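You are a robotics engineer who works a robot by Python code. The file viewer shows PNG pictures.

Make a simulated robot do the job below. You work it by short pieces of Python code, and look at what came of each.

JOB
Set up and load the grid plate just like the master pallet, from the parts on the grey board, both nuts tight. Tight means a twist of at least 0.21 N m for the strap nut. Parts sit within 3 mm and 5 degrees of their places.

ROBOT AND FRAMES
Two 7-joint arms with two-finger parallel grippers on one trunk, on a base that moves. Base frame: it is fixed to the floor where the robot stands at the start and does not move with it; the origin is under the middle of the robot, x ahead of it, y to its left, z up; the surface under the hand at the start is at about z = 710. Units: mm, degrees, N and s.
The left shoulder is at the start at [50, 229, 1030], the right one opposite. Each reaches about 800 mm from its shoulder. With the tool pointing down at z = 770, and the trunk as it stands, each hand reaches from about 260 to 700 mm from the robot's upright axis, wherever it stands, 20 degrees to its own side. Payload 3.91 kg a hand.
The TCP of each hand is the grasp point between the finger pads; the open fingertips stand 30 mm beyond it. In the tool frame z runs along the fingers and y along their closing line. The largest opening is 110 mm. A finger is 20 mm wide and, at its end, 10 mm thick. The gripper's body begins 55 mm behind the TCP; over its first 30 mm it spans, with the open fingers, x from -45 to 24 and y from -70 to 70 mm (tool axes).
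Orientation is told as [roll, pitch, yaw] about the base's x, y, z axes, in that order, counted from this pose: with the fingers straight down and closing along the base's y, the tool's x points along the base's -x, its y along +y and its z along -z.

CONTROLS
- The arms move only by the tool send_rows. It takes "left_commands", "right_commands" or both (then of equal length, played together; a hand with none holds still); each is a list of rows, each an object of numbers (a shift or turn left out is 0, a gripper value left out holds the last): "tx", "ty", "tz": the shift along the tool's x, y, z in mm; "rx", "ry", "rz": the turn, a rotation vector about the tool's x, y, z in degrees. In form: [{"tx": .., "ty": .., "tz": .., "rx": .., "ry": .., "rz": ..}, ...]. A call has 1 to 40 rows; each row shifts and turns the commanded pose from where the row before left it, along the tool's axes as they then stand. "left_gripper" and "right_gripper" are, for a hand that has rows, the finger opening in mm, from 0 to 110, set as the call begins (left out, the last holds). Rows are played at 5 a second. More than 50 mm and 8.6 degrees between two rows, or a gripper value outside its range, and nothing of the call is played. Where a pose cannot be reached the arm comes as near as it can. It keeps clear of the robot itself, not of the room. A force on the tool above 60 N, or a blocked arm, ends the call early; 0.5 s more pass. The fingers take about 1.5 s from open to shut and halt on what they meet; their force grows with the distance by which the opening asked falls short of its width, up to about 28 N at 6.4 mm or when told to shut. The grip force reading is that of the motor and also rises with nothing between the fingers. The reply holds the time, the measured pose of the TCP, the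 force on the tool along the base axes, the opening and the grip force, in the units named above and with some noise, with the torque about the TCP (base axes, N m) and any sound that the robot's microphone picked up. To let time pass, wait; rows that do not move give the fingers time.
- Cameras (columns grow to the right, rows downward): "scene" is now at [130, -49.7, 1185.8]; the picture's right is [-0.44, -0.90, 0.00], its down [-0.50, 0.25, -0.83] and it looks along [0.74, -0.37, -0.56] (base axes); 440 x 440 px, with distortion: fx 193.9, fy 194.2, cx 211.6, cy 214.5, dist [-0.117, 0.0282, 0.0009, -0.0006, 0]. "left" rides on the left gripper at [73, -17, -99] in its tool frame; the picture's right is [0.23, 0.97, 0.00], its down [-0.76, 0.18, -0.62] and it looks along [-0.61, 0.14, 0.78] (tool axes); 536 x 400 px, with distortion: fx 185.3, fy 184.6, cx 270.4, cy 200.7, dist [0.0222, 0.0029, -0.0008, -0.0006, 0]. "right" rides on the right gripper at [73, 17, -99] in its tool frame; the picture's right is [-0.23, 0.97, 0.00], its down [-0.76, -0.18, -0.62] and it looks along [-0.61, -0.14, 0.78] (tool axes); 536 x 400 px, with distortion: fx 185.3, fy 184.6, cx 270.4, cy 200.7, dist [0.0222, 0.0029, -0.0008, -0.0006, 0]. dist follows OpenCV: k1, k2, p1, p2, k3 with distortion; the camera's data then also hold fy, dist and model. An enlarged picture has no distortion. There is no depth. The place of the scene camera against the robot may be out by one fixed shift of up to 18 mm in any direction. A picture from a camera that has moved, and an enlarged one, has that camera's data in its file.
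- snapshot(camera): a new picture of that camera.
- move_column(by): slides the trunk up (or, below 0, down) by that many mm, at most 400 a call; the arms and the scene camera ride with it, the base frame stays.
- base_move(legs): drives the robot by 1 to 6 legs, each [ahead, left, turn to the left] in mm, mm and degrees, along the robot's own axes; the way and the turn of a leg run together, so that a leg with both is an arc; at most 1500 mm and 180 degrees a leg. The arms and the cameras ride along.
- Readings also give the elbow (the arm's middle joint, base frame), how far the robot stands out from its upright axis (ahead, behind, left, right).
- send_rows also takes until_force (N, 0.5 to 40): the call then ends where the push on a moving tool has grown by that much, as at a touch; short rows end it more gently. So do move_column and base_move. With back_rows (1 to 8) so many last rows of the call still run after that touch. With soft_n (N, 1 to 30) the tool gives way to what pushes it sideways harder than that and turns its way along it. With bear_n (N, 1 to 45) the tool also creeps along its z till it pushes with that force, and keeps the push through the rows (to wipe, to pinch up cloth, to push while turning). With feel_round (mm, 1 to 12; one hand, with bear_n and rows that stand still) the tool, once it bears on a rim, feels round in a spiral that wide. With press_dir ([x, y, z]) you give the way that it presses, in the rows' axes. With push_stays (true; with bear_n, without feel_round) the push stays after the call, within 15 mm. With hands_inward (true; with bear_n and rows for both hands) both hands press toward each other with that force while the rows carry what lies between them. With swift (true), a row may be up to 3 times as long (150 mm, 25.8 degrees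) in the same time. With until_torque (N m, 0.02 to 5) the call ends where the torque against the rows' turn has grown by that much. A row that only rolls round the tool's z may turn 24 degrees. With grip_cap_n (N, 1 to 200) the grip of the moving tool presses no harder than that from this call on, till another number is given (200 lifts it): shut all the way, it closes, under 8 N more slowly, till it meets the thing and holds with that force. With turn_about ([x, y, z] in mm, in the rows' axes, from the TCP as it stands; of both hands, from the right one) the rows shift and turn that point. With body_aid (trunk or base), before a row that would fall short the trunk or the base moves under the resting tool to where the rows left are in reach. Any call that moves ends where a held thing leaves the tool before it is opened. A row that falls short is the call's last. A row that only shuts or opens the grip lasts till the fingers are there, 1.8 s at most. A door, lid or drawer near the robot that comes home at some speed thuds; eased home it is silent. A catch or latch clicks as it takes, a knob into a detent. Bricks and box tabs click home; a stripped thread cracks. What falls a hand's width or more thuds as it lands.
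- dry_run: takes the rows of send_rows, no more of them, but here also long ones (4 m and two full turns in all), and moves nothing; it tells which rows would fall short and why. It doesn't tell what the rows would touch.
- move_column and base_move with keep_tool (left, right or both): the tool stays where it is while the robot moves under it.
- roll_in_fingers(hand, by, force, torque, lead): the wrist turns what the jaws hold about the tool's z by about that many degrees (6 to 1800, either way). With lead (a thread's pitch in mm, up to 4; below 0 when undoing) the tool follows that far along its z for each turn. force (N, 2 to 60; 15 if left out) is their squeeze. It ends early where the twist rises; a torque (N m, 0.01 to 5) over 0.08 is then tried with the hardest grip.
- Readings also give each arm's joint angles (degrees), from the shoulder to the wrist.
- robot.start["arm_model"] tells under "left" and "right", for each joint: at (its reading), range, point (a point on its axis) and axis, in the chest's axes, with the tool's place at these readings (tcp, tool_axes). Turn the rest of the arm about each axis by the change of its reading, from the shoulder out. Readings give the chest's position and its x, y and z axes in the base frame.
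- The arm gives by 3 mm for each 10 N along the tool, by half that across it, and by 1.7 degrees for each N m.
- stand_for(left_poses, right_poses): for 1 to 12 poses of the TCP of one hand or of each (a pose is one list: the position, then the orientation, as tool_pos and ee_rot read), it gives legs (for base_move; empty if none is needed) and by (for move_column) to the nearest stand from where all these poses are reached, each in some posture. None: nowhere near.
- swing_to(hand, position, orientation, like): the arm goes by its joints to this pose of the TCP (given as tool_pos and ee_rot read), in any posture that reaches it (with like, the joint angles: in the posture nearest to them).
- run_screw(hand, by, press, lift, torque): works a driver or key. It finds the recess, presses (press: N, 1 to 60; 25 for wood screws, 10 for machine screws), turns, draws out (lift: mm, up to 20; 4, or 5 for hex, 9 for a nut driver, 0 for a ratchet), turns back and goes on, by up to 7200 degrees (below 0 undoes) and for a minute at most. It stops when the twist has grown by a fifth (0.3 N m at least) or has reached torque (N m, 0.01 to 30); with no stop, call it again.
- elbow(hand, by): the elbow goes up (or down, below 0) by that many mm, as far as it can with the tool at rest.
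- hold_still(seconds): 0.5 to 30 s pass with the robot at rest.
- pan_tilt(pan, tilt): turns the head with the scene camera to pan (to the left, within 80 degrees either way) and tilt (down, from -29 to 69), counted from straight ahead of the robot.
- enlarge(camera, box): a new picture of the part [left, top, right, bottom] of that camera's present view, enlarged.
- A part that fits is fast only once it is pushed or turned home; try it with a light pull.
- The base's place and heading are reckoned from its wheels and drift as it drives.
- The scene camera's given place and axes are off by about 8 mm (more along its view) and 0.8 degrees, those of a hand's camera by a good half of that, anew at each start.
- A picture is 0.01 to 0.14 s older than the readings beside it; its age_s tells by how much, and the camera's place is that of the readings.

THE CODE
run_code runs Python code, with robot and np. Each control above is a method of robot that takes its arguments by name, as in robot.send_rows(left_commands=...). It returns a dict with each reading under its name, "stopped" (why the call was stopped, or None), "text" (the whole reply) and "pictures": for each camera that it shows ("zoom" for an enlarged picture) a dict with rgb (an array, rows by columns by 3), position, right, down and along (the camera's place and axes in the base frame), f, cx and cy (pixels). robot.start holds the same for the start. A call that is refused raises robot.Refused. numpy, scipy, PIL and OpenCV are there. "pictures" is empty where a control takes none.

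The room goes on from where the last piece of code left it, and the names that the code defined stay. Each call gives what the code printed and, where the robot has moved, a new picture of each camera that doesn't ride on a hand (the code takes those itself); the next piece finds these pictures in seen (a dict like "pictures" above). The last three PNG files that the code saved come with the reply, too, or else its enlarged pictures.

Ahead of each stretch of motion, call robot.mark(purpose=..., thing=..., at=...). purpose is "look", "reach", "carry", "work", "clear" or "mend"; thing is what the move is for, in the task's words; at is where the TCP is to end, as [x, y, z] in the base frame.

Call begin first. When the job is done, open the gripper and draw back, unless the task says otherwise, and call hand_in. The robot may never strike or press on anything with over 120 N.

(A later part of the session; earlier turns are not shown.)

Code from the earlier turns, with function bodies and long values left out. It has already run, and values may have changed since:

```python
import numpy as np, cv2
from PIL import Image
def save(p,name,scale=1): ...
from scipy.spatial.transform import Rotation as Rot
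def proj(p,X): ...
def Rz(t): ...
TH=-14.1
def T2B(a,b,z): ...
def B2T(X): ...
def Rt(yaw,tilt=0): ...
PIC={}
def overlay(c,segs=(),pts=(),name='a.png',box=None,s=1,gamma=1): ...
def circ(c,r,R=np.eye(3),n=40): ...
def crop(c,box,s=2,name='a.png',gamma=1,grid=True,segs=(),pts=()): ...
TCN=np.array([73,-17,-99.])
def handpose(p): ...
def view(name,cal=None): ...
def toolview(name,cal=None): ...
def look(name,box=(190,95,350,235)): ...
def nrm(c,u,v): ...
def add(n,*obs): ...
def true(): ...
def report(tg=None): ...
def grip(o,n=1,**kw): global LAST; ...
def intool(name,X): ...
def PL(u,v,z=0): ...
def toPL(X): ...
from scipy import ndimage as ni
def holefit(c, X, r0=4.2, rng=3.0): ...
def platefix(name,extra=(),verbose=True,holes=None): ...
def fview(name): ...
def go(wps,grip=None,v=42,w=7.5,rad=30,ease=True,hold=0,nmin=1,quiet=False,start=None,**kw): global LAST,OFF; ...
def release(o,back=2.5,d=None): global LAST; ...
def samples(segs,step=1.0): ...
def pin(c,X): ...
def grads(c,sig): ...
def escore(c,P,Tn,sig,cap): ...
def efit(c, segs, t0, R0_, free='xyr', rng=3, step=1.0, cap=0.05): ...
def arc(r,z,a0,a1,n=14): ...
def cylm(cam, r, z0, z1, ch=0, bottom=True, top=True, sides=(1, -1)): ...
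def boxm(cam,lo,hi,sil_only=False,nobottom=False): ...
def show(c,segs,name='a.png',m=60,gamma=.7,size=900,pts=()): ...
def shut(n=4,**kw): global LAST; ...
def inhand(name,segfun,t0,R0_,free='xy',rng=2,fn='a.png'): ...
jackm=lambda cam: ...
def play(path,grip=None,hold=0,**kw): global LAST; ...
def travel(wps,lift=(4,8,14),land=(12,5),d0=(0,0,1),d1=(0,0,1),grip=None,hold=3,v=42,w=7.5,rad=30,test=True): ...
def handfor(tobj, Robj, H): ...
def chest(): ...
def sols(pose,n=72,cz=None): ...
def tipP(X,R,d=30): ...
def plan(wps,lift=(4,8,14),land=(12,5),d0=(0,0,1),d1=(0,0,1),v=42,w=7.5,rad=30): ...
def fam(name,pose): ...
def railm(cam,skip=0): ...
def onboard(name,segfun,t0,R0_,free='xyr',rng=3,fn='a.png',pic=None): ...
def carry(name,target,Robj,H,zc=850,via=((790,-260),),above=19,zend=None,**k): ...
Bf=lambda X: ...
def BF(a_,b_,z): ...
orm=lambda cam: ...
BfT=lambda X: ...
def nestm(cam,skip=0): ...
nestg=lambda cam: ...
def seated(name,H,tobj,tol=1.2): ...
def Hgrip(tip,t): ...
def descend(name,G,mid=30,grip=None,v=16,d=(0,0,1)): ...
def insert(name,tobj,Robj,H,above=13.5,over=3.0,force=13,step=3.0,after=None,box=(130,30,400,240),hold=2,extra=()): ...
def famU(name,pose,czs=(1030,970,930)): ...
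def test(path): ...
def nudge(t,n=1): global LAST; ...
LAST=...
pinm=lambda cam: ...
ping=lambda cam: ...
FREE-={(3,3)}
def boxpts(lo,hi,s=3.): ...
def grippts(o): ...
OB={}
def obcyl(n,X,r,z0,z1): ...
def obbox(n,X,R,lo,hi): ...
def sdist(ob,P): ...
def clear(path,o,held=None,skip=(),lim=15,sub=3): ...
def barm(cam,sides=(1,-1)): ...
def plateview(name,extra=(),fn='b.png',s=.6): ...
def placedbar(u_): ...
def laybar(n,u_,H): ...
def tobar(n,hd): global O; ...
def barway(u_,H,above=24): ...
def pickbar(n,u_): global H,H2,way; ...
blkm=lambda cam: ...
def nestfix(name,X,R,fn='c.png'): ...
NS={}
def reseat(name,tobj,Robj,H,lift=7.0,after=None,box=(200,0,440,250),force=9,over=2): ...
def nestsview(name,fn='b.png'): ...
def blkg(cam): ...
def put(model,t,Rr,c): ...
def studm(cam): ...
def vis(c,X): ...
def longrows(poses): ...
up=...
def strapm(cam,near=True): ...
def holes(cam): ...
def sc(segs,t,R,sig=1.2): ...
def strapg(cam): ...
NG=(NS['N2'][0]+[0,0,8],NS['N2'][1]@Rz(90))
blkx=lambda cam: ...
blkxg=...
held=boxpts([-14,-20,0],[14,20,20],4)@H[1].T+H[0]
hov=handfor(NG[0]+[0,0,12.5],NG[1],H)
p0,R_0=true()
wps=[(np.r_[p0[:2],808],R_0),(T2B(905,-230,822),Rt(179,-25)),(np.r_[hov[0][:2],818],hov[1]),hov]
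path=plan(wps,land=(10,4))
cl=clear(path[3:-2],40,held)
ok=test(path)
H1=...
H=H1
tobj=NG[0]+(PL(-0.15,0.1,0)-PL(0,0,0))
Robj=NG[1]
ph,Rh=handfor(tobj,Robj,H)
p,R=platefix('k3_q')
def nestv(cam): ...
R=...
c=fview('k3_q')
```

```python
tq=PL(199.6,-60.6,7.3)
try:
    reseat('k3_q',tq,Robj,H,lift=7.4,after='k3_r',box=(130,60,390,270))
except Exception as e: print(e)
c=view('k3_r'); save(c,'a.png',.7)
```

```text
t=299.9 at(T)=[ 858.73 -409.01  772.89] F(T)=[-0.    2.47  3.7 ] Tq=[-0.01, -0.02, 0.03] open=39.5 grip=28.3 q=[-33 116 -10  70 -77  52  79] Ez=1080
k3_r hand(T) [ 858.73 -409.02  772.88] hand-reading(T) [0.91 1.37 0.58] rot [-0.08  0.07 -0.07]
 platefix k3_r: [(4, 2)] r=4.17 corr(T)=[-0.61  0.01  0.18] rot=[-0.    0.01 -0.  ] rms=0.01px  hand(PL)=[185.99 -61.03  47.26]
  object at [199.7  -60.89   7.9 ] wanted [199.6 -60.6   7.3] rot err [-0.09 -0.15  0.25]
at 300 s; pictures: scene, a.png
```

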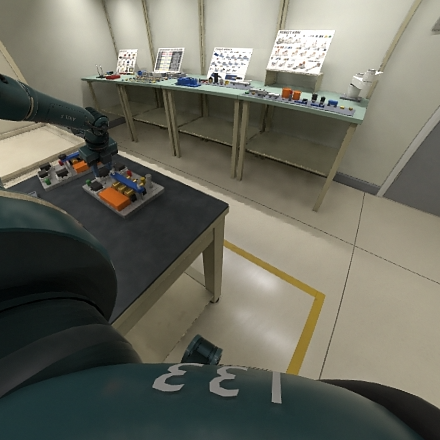

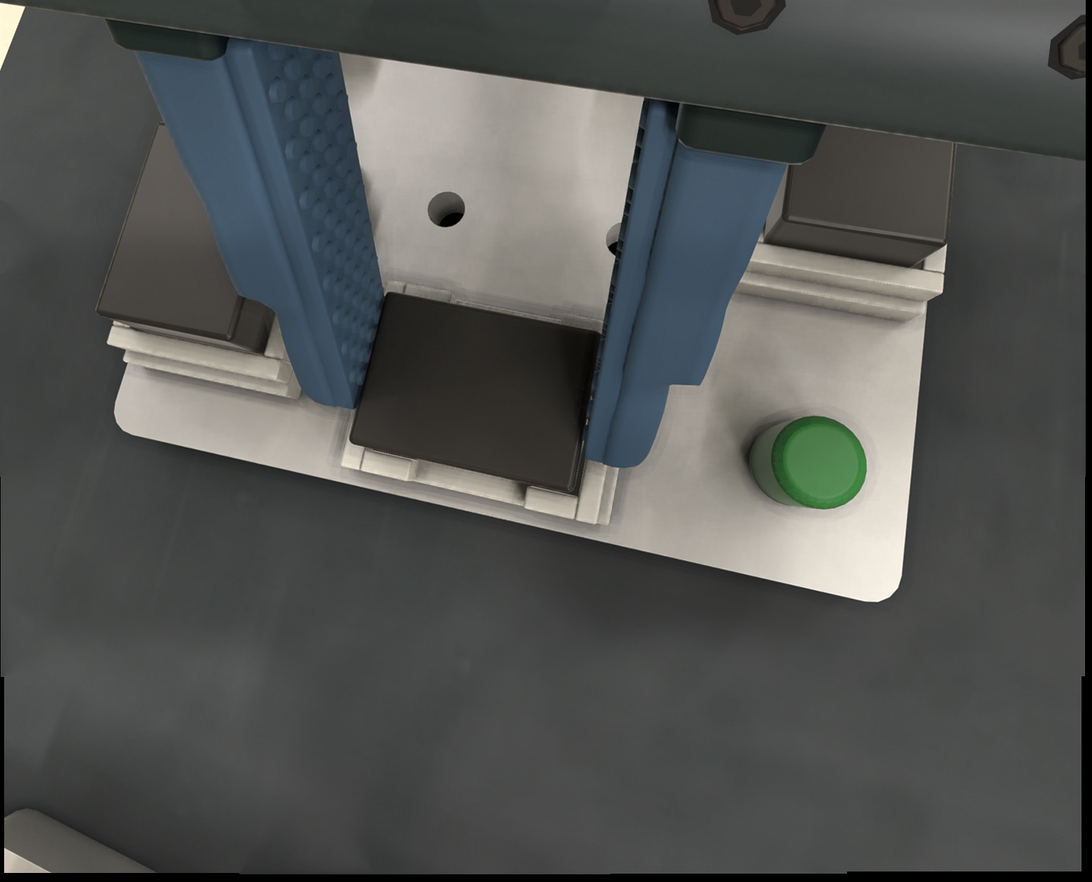

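```python
for j in robot.start['arm_model']['left']['joints'] if isinstance(robot.start['arm_model']['left'],dict) and 'joints' in robot.start['arm_model']['left'] else [robot.start['arm_model']['left']]: print(j)
# thread pitch: brightness profile along the stud's near side
rows_=[]
for n,(u,v) in (('jack_p',(-28,-60)),('b1_p2',(-28,-60)),('bar3_p',(-28,-60)),('n1_p',(108,-60)),('bar2_p',(108,-60))):
    c=fview(n); X0=PL(u,v,0); d=c['position']-X0; az=np.arctan2(d[1],d[0])
    zz=np.arange(28,61,.04); aa=az+np.radians(np.linspace(-40,40,120))
    P=X0+np.stack([4*np.cos(aa)[:,None]+0*zz,4*np.sin(aa)[:,None]+0*zz,0*aa[:,None]+zz],-1)
    uv=proj(c,P.reshape(-1,3)).astype(np.float32).reshape(len(aa),len(zz),2)
    g=cv2.remap(c['rgb'],uv[...,0],uv[...,1],cv2.INTER_CUBIC); rows_.append(g)
    s=g.astype(float).mean(2)[40:80].mean(0)[(zz>36)&(zz<57)]; s=s-ni.gaussian_filter1d(s,40); F=np.abs(np.fft.rfft(s*np.hanning(len(s)),8192)); f=np.fft.rfftfreq(8192,.04); k=np.argmax(F*(f>.25)); print(n,'period',1/f[k])
Image.fromarray(np.vstack(rows_)).resize((1650,900)).save('a.png')
c=view('bar2_h'); crop(c,(380,750,720,1070),3,'b.png',gamma=.55)
c=view('k1_h'); _=crop(c,(1030,630,1350,940),3,'c.png',gamma=.55)
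```

```text
{'at': [102.63, 10.25, -79.04, 74.9, -81.06, 105.79, -112.9], 'range': [[-66.0, 170.0], [-23.0, 147.0], [-147.0, 147.0], [2.0, 144.0], [-164.0, 164.0], [-115.0, 115.0], [-172.0, 172.0]], 'point': [[50.0, 164.6, 0.0], [50.0, 229.0, 0.0], [139.3, 245.6, 20.0], [350.2, 264.8, 71.2], [404.1, 188.2, 100.3], [480.5, 7.4, 155.8], [480.5, 7.4, 100.8]], 'axis': [[0.0, -1.0, 0.0], [-0.2187, 0.0, 0.9758], [-0.9602, -0.178, -0.2152], [0.2477, -0.1871, -0.9506], [-0.3746, 0.8864, -0.2721], [0.9211, 0.3892, -0.0001], [0.0001, -0.0001, 1.0]], 'slides': [False, False, False, False, False, False, False], 'tcp': [480.5, 7.4, -34.2], 'tool_axes': [[-1.0, -0.0001, 0.0001], [-0.0001, 1.0, 0.0001], [-0.0001, 0.0001, -1.0]]}
jack_p period 1.2459315589353612
b1_p2 period 1.255478927203065
bar3_p period 1.2603076923076924
n1_p period 1.2506870229007634
bar2_p period 1.2506870229007634
b.png origin 380 750 scale 3
c.png origin 1030 630 scale 3
at 300 s; pictures: a.png, b.png, c.png
```

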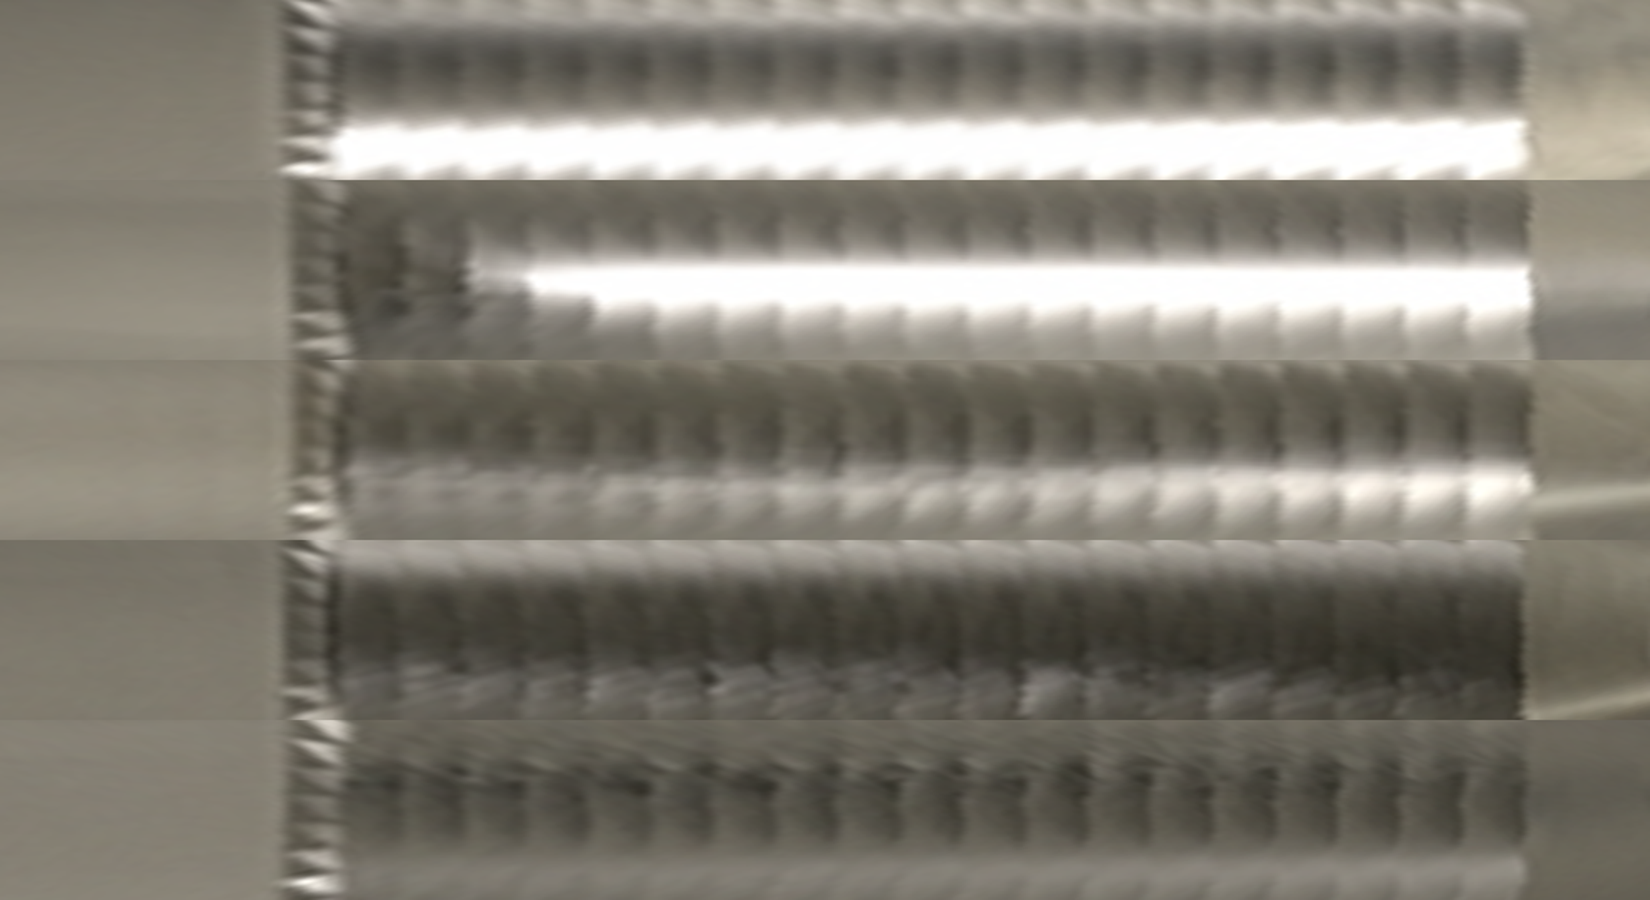

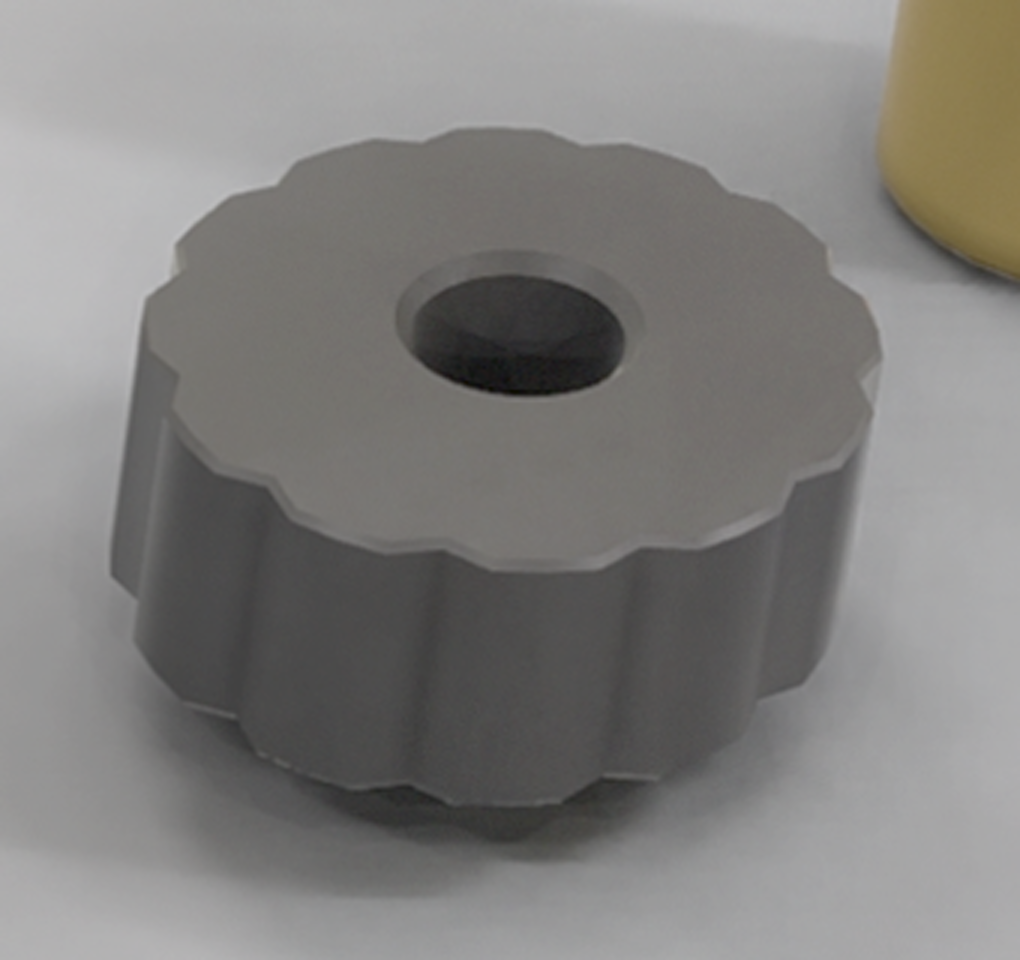

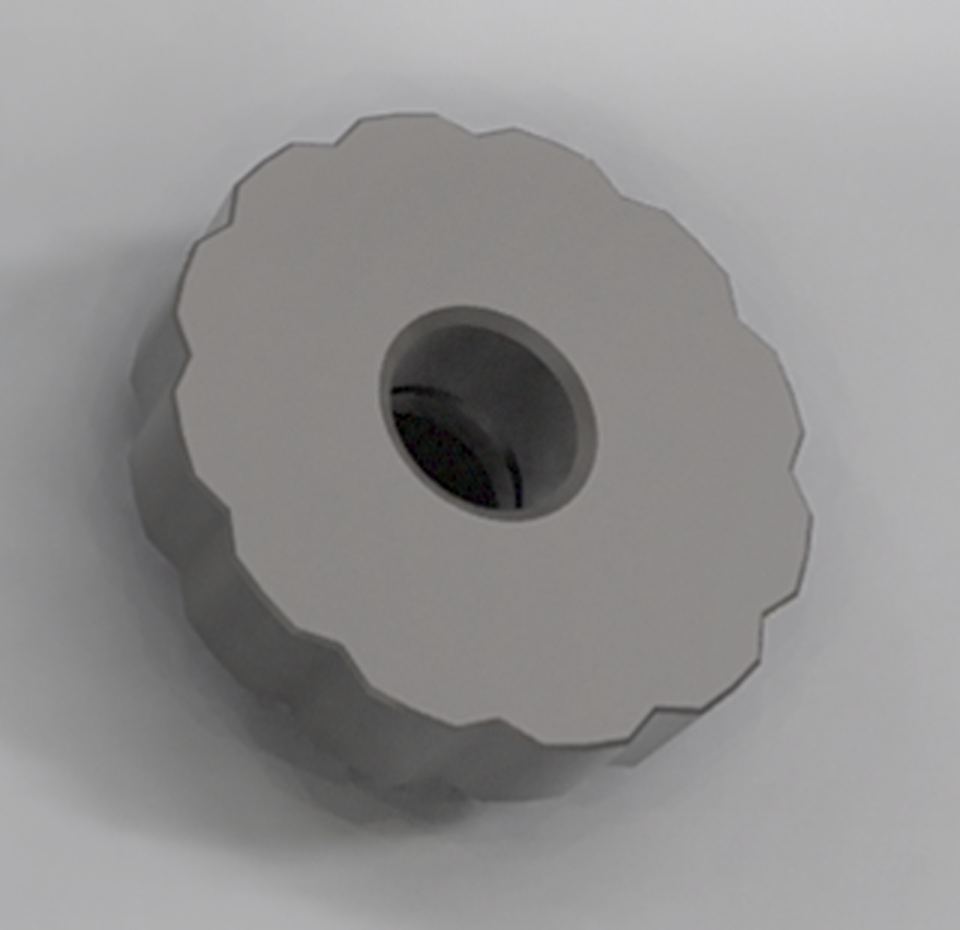

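```python
tiles=[]; NV={}
for nm,X in (('n1',T2B(851.5,35,730)),('n2',T2B(851.5,-120.7,730))):
    for n in PIC:
        if PIC[n].get('cam')!='left': continue
        try: c=view(n)
        except Exception: continue
        if not vis(c,X): continue
        ph_,Rh_=handpose(PIC[n]); tv=(X-ph_)@Rh_; d=tv-TCN
        if d[2]<0 or -d[0]/d[2]>1.05: continue
        uv=proj(c,X)[0]; k=c['f']/((X-c['position'])@c['along']); m=26*k
        im=overlay(c,[circ(X+[0,0,1.5],15.5)],(),None,(uv[0]-m,uv[1]-m,uv[0]+m,uv[1]+m),240/(2*m),.6)
        t=np.zeros((240,240,3),np.uint8); im=im[:240,:240]; t[:im.shape[0],:im.shape[1]]=im
        cv2.putText(t,nm+' '+n,(3,14),0,.5,(255,255,0),1); tiles.append(t); NV.setdefault(nm,[]).append(n)
while len(tiles)%6: tiles.append(np.zeros((240,240,3),np.uint8))
Image.fromarray(np.vstack([np.hstack(tiles[i:i+6]) for i in range(0,len(tiles),6)])).save('a.png')
print(NV); save(view('master2'),'b.png',.8)
```

```text
{'n1': ['w1', 'w3', 'v2_h', 'or_h', 'or_m', 'or_m2', 'n2_h', 'n1_h', 'ye_h', 'b1_h', 'b1_0', 'bar2_h'], 'n2': ['w1', 'w3', 'v2_h', 'or_m', 'ye_h', 'k1_h']}
at 300 s; pictures: a.png, b.png
```

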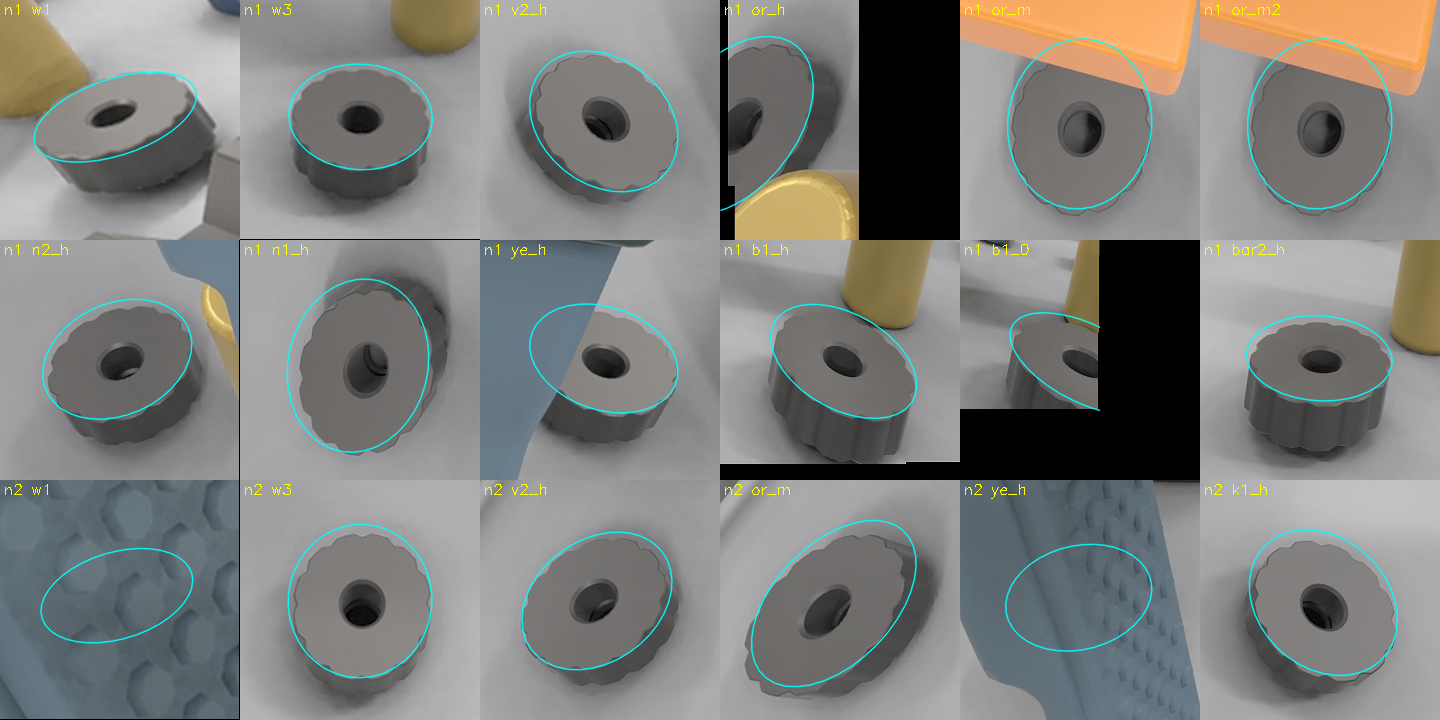

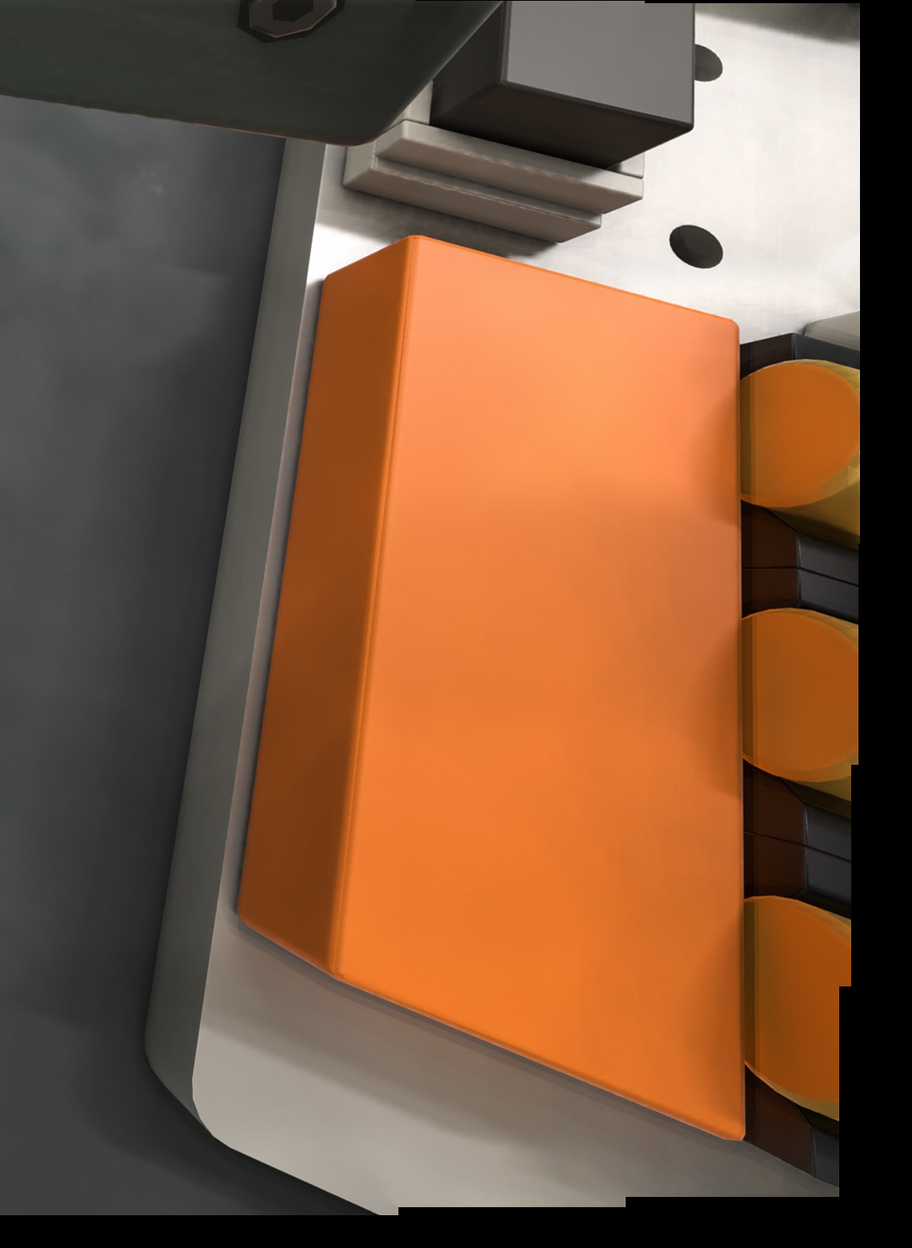

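```python
NP=dict(R=15.0,Rg=14.1,a=7.5,rc=5.0,h=14.0)
def lobes(z,R=None):
    R=R or NP['R']; Rg=R*NP['Rg']/NP['R']; P=[]
    for k in range(12):
        for da,r in ((-NP['a'],R*.993),(0,R),(NP['a'],R*.993),(15,Rg)):
            t=np.radians(30*k+da); P.append([r*np.cos(t),r*np.sin(t),z])
    return np.array(P+[P[0]])
def nuttop(cam): return [lobes(NP['h']),circ([0,0,NP['h']],NP['rc'])]
def nutfit(c,t0,free='xyr',model=nuttop,R0_=None,rng=2.5):
    import io,contextlib
    R0_=np.eye(3) if R0_ is None else R0_; best=None
    with contextlib.redirect_stdout(io.StringIO()):
        t,_,_=efit(c,[circ([0,0,NP['h']],NP['rc']),circ([0,0,NP['h']],NP['R']-.35)],t0,R0_,'xy',rng)
        cam=R0_.T@(c['position']-t)
        a=max(np.arange(0,30,1.5),key=lambda a:(lambda P,T:escore(c,P@(R0_@Rz(a)).T+t,T@(R0_@Rz(a)).T,1.5,.05))(*samples([lobes(NP['h'])],.5)))
        t,R,S=efit(c,model(Rz(a).T@cam),t,R0_@Rz(a),free,0,step=.5)
    P,T=samples(model(R.T@(c['position']-t)),.5)
    return t,R,S,escore(c,P@R.T+t,T@R.T,1.2,.05)
for nm,X,ns in (('n1',T2B(851.5,35,717),('w3','v2_h','n2_h','n1_h','b1_h','bar2_h')),('n2',T2B(851.5,-120.7,717),('w3','v2_h','k1_h'))):
    rays=[]
    for n in ns:
        c=view(n); t,R,S,s=nutfit(c,X,'xyzr'); top=t+[0,0,NP['h']]; d=top-c['position']; D=np.linalg.norm(d); rays.append((c['position'],d/D,D))
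        print(nm,n,B2T(top),'yaw',round((np.degrees(np.arctan2(R[1,0],R[0,0]))-TH)%30,1),'score',round(s,2),'D',round(D))
        if n=='bar2_h': show(c,S+[lobes(z)@R.T+t for z in (2,)],'a.png',m=40,gamma=.55); NB=(t,R)
        if n=='k1_h': show(c,S,'b.png',m=40,gamma=.55)
    A_=sum(np.eye(3)-np.outer(d,d) for _,d,_ in rays); b_=sum((np.eye(3)-np.outer(d,d))@o for o,d,_ in rays); Xt=np.linalg.solve(A_,b_)
    print(' tri',B2T(Xt),'R est',[round(NP['R']*np.linalg.norm(Xt-o)/D,2) for o,d,D in rays])
```

```text
n1 w3 [851.43  35.83 729.56] yaw 24.6 score 0.74 D 374
n1 v2_h [851.74  35.69 731.5 ] yaw 24.7 score 0.69 D 202
n1 n2_h [852.71  35.89 731.45] yaw 24.6 score 0.7 D 247
n1 n1_h [853.81  35.98 728.69] yaw 25.0 score 0.69 D 209
n1 b1_h [852.19  35.55 730.01] yaw 24.8 score 0.56 D 140
n1 bar2_h [852.18  33.95 730.88] yaw 25.0 score 0.66 D 152
a.png origin 372 752 scale 2.64
 tri [851.99  35.75 730.17] R est [np.float64(14.98), np.float64(15.08), np.float64(15.08), np.float64(14.87), np.float64(15.0), np.float64(15.19)]
n2 w3 [ 851.97 -121.41  730.47] yaw 18.5 score 0.71 D 290
n2 v2_h [ 852.7  -120.79  732.34] yaw 18.6 score 0.66 D 208
n2 k1_h [ 852.26 -121.91  730.17] yaw 18.2 score 0.73 D 180
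b.png origin 1047 626 scale 3.07
 tri [ 852.04 -121.73  730.57] R est [np.float64(14.99), np.float64(15.15), np.float64(14.97)]
at 300 s; pictures: a.png, b.png
```

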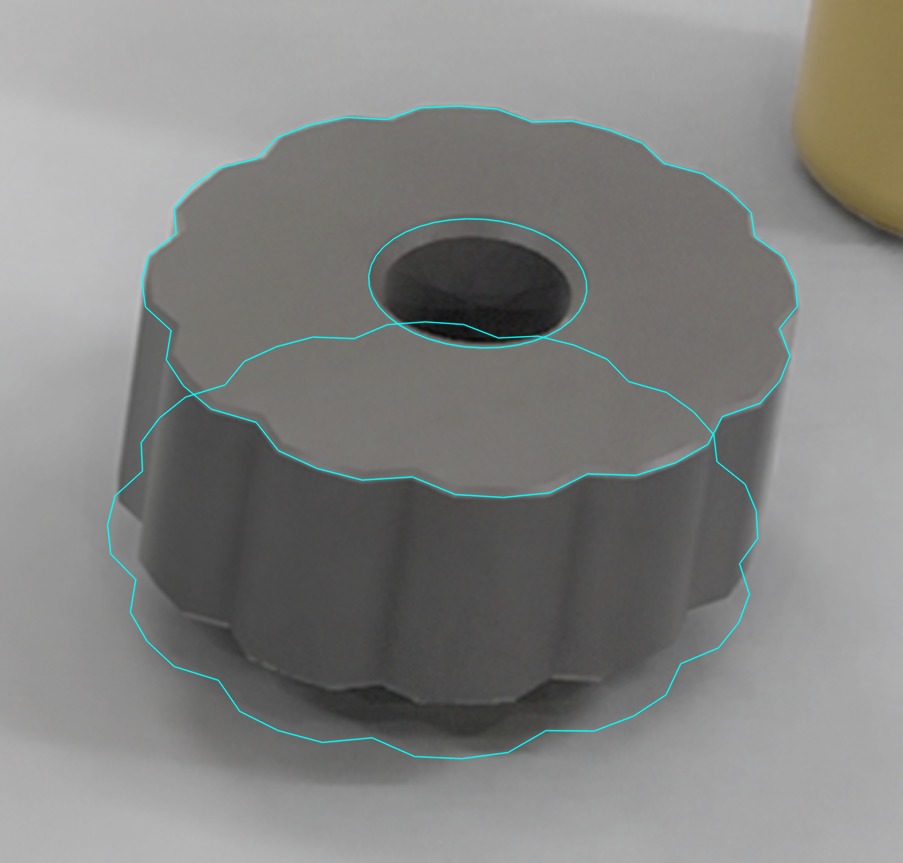

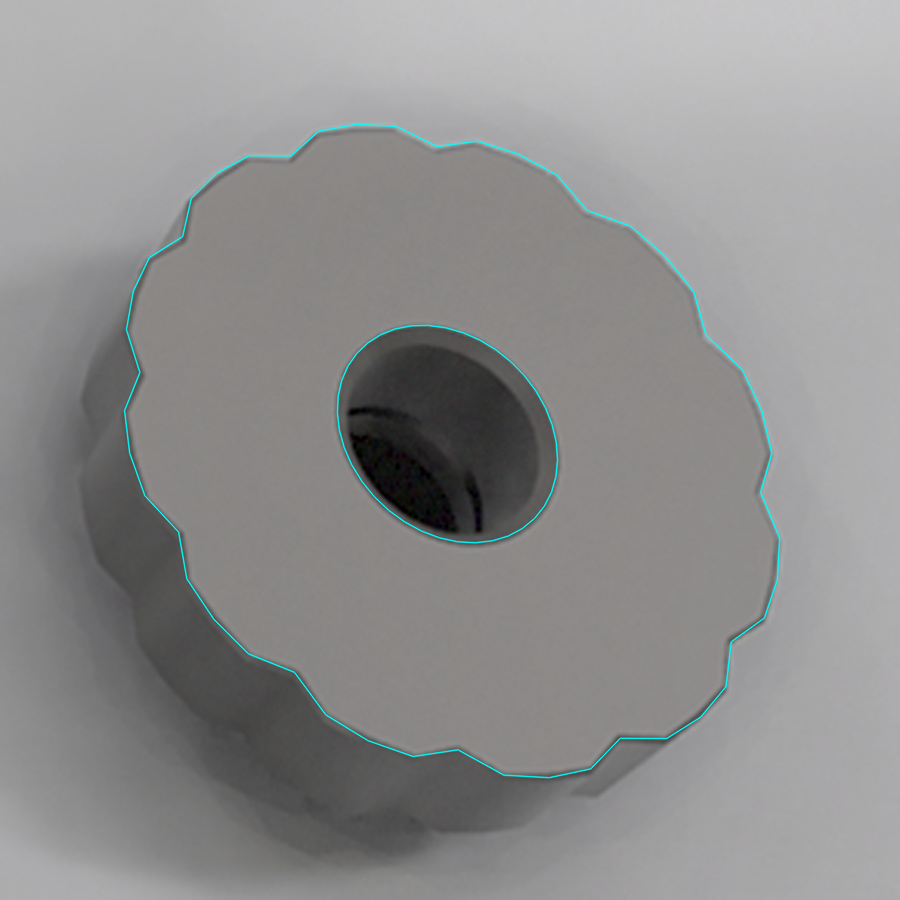

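```python
obbox('K3',PL(199.8,-60.6,8),NG[1],[-14,-20,0],[14,20,20])
obcyl('nut1',T2B(852,35.7,0)[:2],15,717,731) if False else None
N2p=T2B(852.1,-121.6,716.7); N1p=T2B(852.1,35.7,716.7)
OB['nut2']=('c',N2p[:2],15,717,731); OB['nut1']=('c',N1p[:2],15,717,731)
p0,R_0=true()
for yaw in (168.4,198.4):
    G=(N2p+[0,0,33],Rt(yaw,0)); hov=(G[0]+[0,0,24],G[1])
    wps=[(np.r_[p0[:2],815],R_0),(T2B(870,-260,812),Rt((180+yaw)/2,-12)),(np.r_[G[0][:2],795],G[1]),hov]
    path=plan(wps,land=(8,4)); clear(path[3:]+[G],48); test(path)
    for y2 in (180,210):
        P=(PL(108,-60,60+33),Rt(y2,0))
        seq=wps[:-1]+[G,(np.r_[G[0][:2],795],G[1]),(T2B(840,-280,835),Rt((y2+yaw)/2,0)),(P[0]+[0,0,18],P[1]),P,(P[0],Rt(y2-90,0)),(P[0],Rt(y2-180,0)),(P[0]-[0,0,15],Rt(y2-90,0))]
        print(yaw,y2,robot.dry_run(left_commands=longrows(seq))['text'][:300])
for nm,X in (('B',PL(108,-60,85)),('A',PL(-28,-60,85))):
    for y in (270,180,90,0): famU(f'{nm}{y}',(X,Rt(y,0)),(981,))
```

```text
  clearances: [('fingers', 'board', np.float64(-3.3), 12), ('fingers', 'nut2', np.float64(9.0), 11), ('fingers', 'K3', np.float64(14.1), 0)]
14 every row is in reach
168.4 180 every row is in reach
168.4 210 every row is in reach
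  clearances: [('fingers', 'board', np.float64(-3.3), 12), ('fingers', 'nut2', np.float64(9.0), 11), ('fingers', 'K3', np.float64(14.1), 0)]
14 every row is in reach
198.4 180 every row is in reach
198.4 210 every row is in reach
B270       | 981 D=526 m=24 [-27 123 -18  69 -39  64 148]
B180       | 981 D=526 m=38 [-21 109  -1  69 -65  76  68]
B90        | 981 D=526 m=38 [-21 109  -1  69 -65  76 -22]
B0         | 981 D=526 m=38 [ -21  109   -1   69  -65   76 -112]
A270       | 981 D=425 m=7 [-21 140 -24  99 -33  47 163]
A180       | 981 D=425 m=39 [ -5 108  -7  99 -74  75  96]
A90        | 981 D=425 m=39 [ -5 108  -7  99 -74  75   6]
A0         | 981 D=425 m=39 [ -5 108  -7  99 -74  75 -84]
at 300 s; pictures: scene
```

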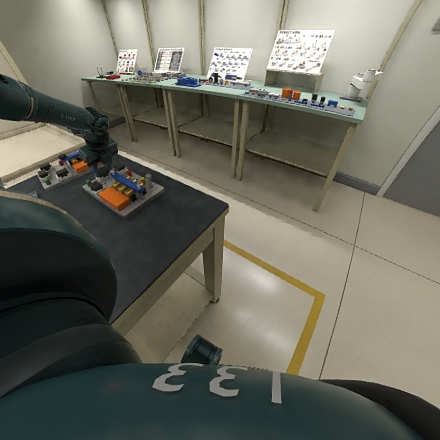

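```python
G=(N2p+[0,0,33],Rt(168.4,0)); hov=(G[0]+[0,0,22],G[1])
wps=[(np.r_[p0[:2],815],R_0),(T2B(870,-260,812),Rt(174,-12)),(np.r_[G[0][:2],795],G[1]),hov]
robot.mark(purpose='clear',thing='third black block',at=(p0+[0,0,30]).tolist())
release(47,back=2.5)
robot.mark(purpose='reach',thing='first strap nut',at=G[0].tolist())
travel(wps,land=(8,4))
c=look('nu2_h',(170,70,370,240))
t,R,S,s=nutfit(c,N2p,'xyzr'); print(B2T(t),(np.degrees(np.arctan2(R[1,0],R[0,0]))-TH)%30,s); NZ=(t,R)
t,R,S,s=nutfit(c,N2p,'xyr'); print(B2T(t),(np.degrees(np.arctan2(R[1,0],R[0,0]))-TH)%30,s); NF=(t,R)
_=show(c,S,'a.png',m=200,gamma=.6)
```

```text
t=300.6 at(T)=[ 859.25 -408.55  773.37] F(T)=[0.78 0.61 0.3 ] Tq=[0.02, 0.0, -0.01] open=46.4 grip=0.0 q=[-33 116 -10  70 -77  52  79] Ez=1080
t=304.1 at(T)=[ 852.51 -121.8   772.53] F(T)=[-0.15  0.58  0.1 ] Tq=[-0.02, 0.03, -0.05] open=46.4 grip=0.0 q=[ 36 125 -86  80 -48  57  20] Ez=1116
   err(T)=[ 0.41 -0.2   0.83] rot=[ 0.41  0.18 -0.46]
nu2_h hand(T) [ 852.51 -121.8   772.53] hand-reading(T) [ 1.53 -0.15  1.93] rot [-0.05  0.21  0.04]
[ 852.88 -121.    717.5 ] 18.446189660692603 0.6413631473596991
[ 852.46 -121.03  716.7 ] 18.414023824180475 0.6265028080167779
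a.png origin 262 128 scale 1.45
at 304 s; pictures: scene, a.png
```

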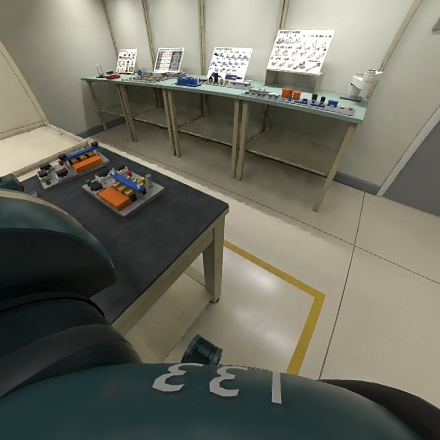

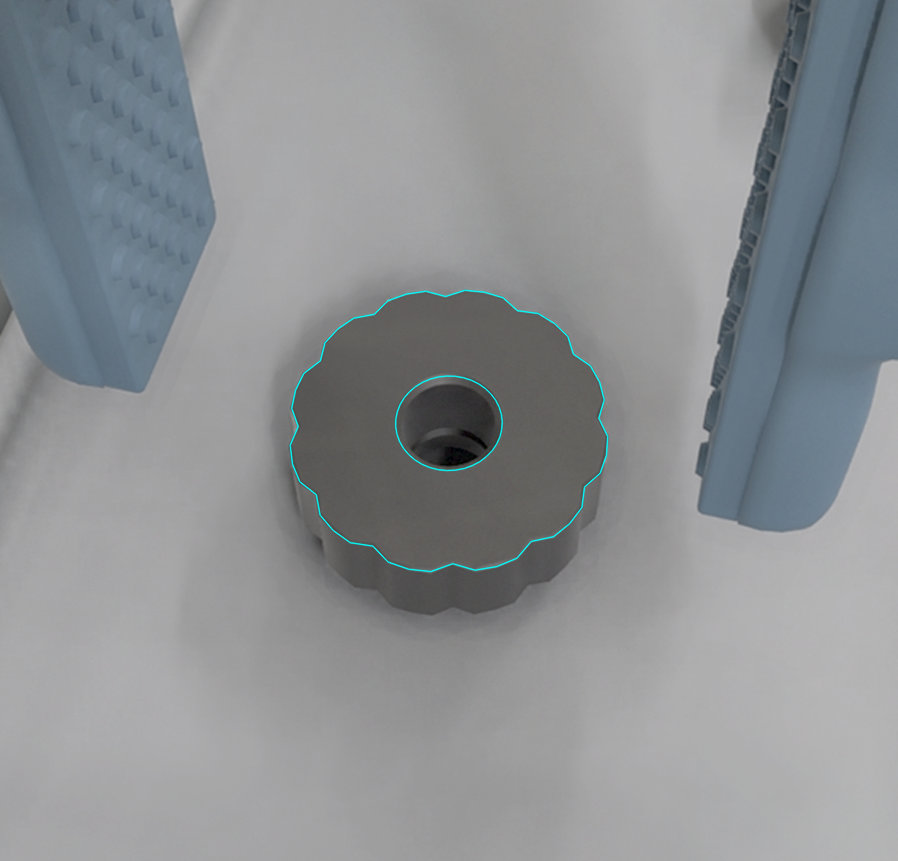

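```python
tn=(NZ[0]*.6+NF[0]*.4)
G=(tn+[0,0,33],Rt(168.4,0))
if descend('nu2_h',G,mid=10,grip=40):
    c=look('nu2_0',(170,70,370,240))
    ph,Rh=handpose(PIC['nu2_0'])
    for fr in ('xyzr','xyr'):
        t,R,S,s=nutfit(c,tn,fr); print(fr,B2T(t),'in tool',Rh.T@(t-ph),s,'tilt',B2T(Rh[:,2]))
    _=show(c,S,'a.png',m=200,gamma=.6)
```

```text
t=305.1 at(T)=[ 853.14 -121.4   750.24] F(T)=[ 0.34 -0.53  0.2 ] Tq=[0.04, -0.02, -0.01] open=40.6 grip=0.1 q=[ 36 123 -89  80 -48  54  21] Ez=1102
   err(T)=[ 0.43 -0.39  0.06] rot=[-0.   -0.27  0.16]
nu2_0 hand(T) [ 853.14 -121.4   750.24] hand-reading(T) [0.47 0.03 1.74] rot [0.1  0.1  0.16]
xyzr [ 852.84 -121.71  717.06] in tool [-0.39  0.39 33.17] 0.621909103731862 tilt [ 0. -0. -1.]
xyr [ 852.91 -121.7   717.18] in tool [-0.32  0.37 33.05] 0.6211357558517496 tilt [ 0. -0. -1.]
a.png origin 238 26 scale 1.39
at 305 s; pictures: scene, a.png
```

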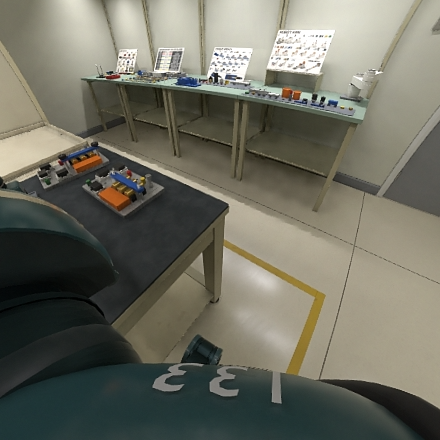

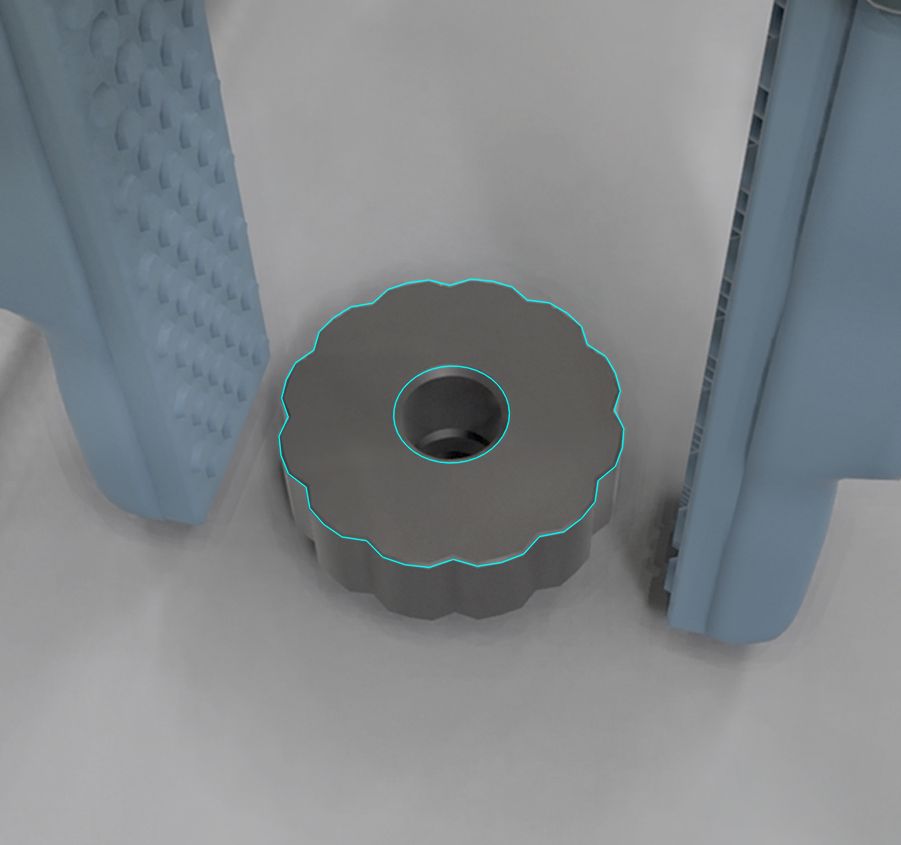

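```python
shut()
c=look('nu2_g',(170,70,370,240))
def nutin(name,t0=np.array([0,0,33.]),free='xyzr',fn='a.png'):
    tv=toolview(name); t,R,S,s=nutfit(tv,np.array(t0,float),free,R0_=np.diag([1.,-1,-1]),rng=1.5); show(tv,S,fn,m=150,gamma=.6)
    print('  nut in hand',t,'yaw',round(np.degrees(np.arctan2(-R[1,0],R[0,0]))%30,1),'tilt',np.degrees(R[:2,2]),'score',round(s,2)); return t,R
Hn=nutin('nu2_g'); _=nutin('nu2_g',Hn[0],'xyzrpq','b.png')
OB.pop('nut2')
H=(Hn[0],np.diag([1.,-1,-1]))
held=np.concatenate([circ([0,0,z],15) for z in (0,7,14)])@H[1].T+H[0]
Rp=Rt(180,0); Robj=Rp@H[1]
hov=handfor(PL(108,-60,67),Robj,H); p0,R_0=true()
wps=[(np.r_[p0[:2],795],R_0),(T2B(825,-270,832),Rt(175,0)),(np.r_[hov[0][:2],842],hov[1]),hov]
path=plan(wps,land=(7,3)); cl=clear(path[3:],30,held); ok=test(path)
if ok and cl>5 and 27<LAST['left_opening']<31:
    robot.mark(purpose='carry',thing='first strap nut onto the far stud',at=(hov[0]-[0,0,8]).tolist())
    travel(wps,land=(7,3))
    c=look('nu2_p',(130,0,400,270)); p,R=platefix('nu2_p')
    print('nut at',toPL(p+R@H[0]),'axis',B2T(np.degrees(R[:,2])))
    save(c,'c.png',.7)
```

```text
t=306.3 at(T)=[ 853.06 -121.4   750.23] F(T)=[ 0.75 -0.95 -0.1 ] Tq=[0.0, 0.02, 0.03] open=28.7 grip=28.0 q=[ 36 123 -89  80 -48  54  21] Ez=1102
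nu2_g hand(T) [ 853.06 -121.4   750.22] hand-reading(T) [0.39 0.04 1.82] rot [0.11 0.09 0.15]
a.png origin 290 77 scale 1.64
  nut in hand [ 0.15 -0.12 32.45] yaw 29.9 tilt [0. 0.] score 0.59
b.png origin 290 77 scale 1.63
  nut in hand [ 0.55 -0.13 32.02] yaw 0.0 tilt [-0.61 -0.33] score 0.59
  clearances: [('held', 'studB', np.float64(12.8), 12), ('fingers', 'studB', np.float64(14.1), 12)]
15 every row is in reach
t=310.0 at(T)=[ 780.22 -409.43  825.85] F(T)=[-0.51  0.8  -0.1 ] Tq=[0.01, 0.0, 0.01] open=28.7 grip=27.9 q=[-20 114  -8  69 -57  73  66] Ez=1089
   err(T)=[ 0.23 -1.22  0.6 ] rot=[-0.23  0.29 -0.15]
nu2_p hand(T) [ 780.23 -409.43  825.84] hand-reading(T) [ 0.55 -0.65  1.34] rot [-0.01  0.1  -0.15]
 platefix nu2_p: [(2, 3), (3, 1), (3, 2), (4, 1), (4, 2)] r=4.15 corr(T)=[-0.03  1.    1.14] rot=[0.   0.02 0.12] rms=0.13px  hand(PL)=[108.07 -60.33 101.19]
nut at [108.03 -60.35  68.73] axis [ -0.31  -0.23 -57.3 ]
at 310 s; pictures: scene, a.png, b.png, c.png
```

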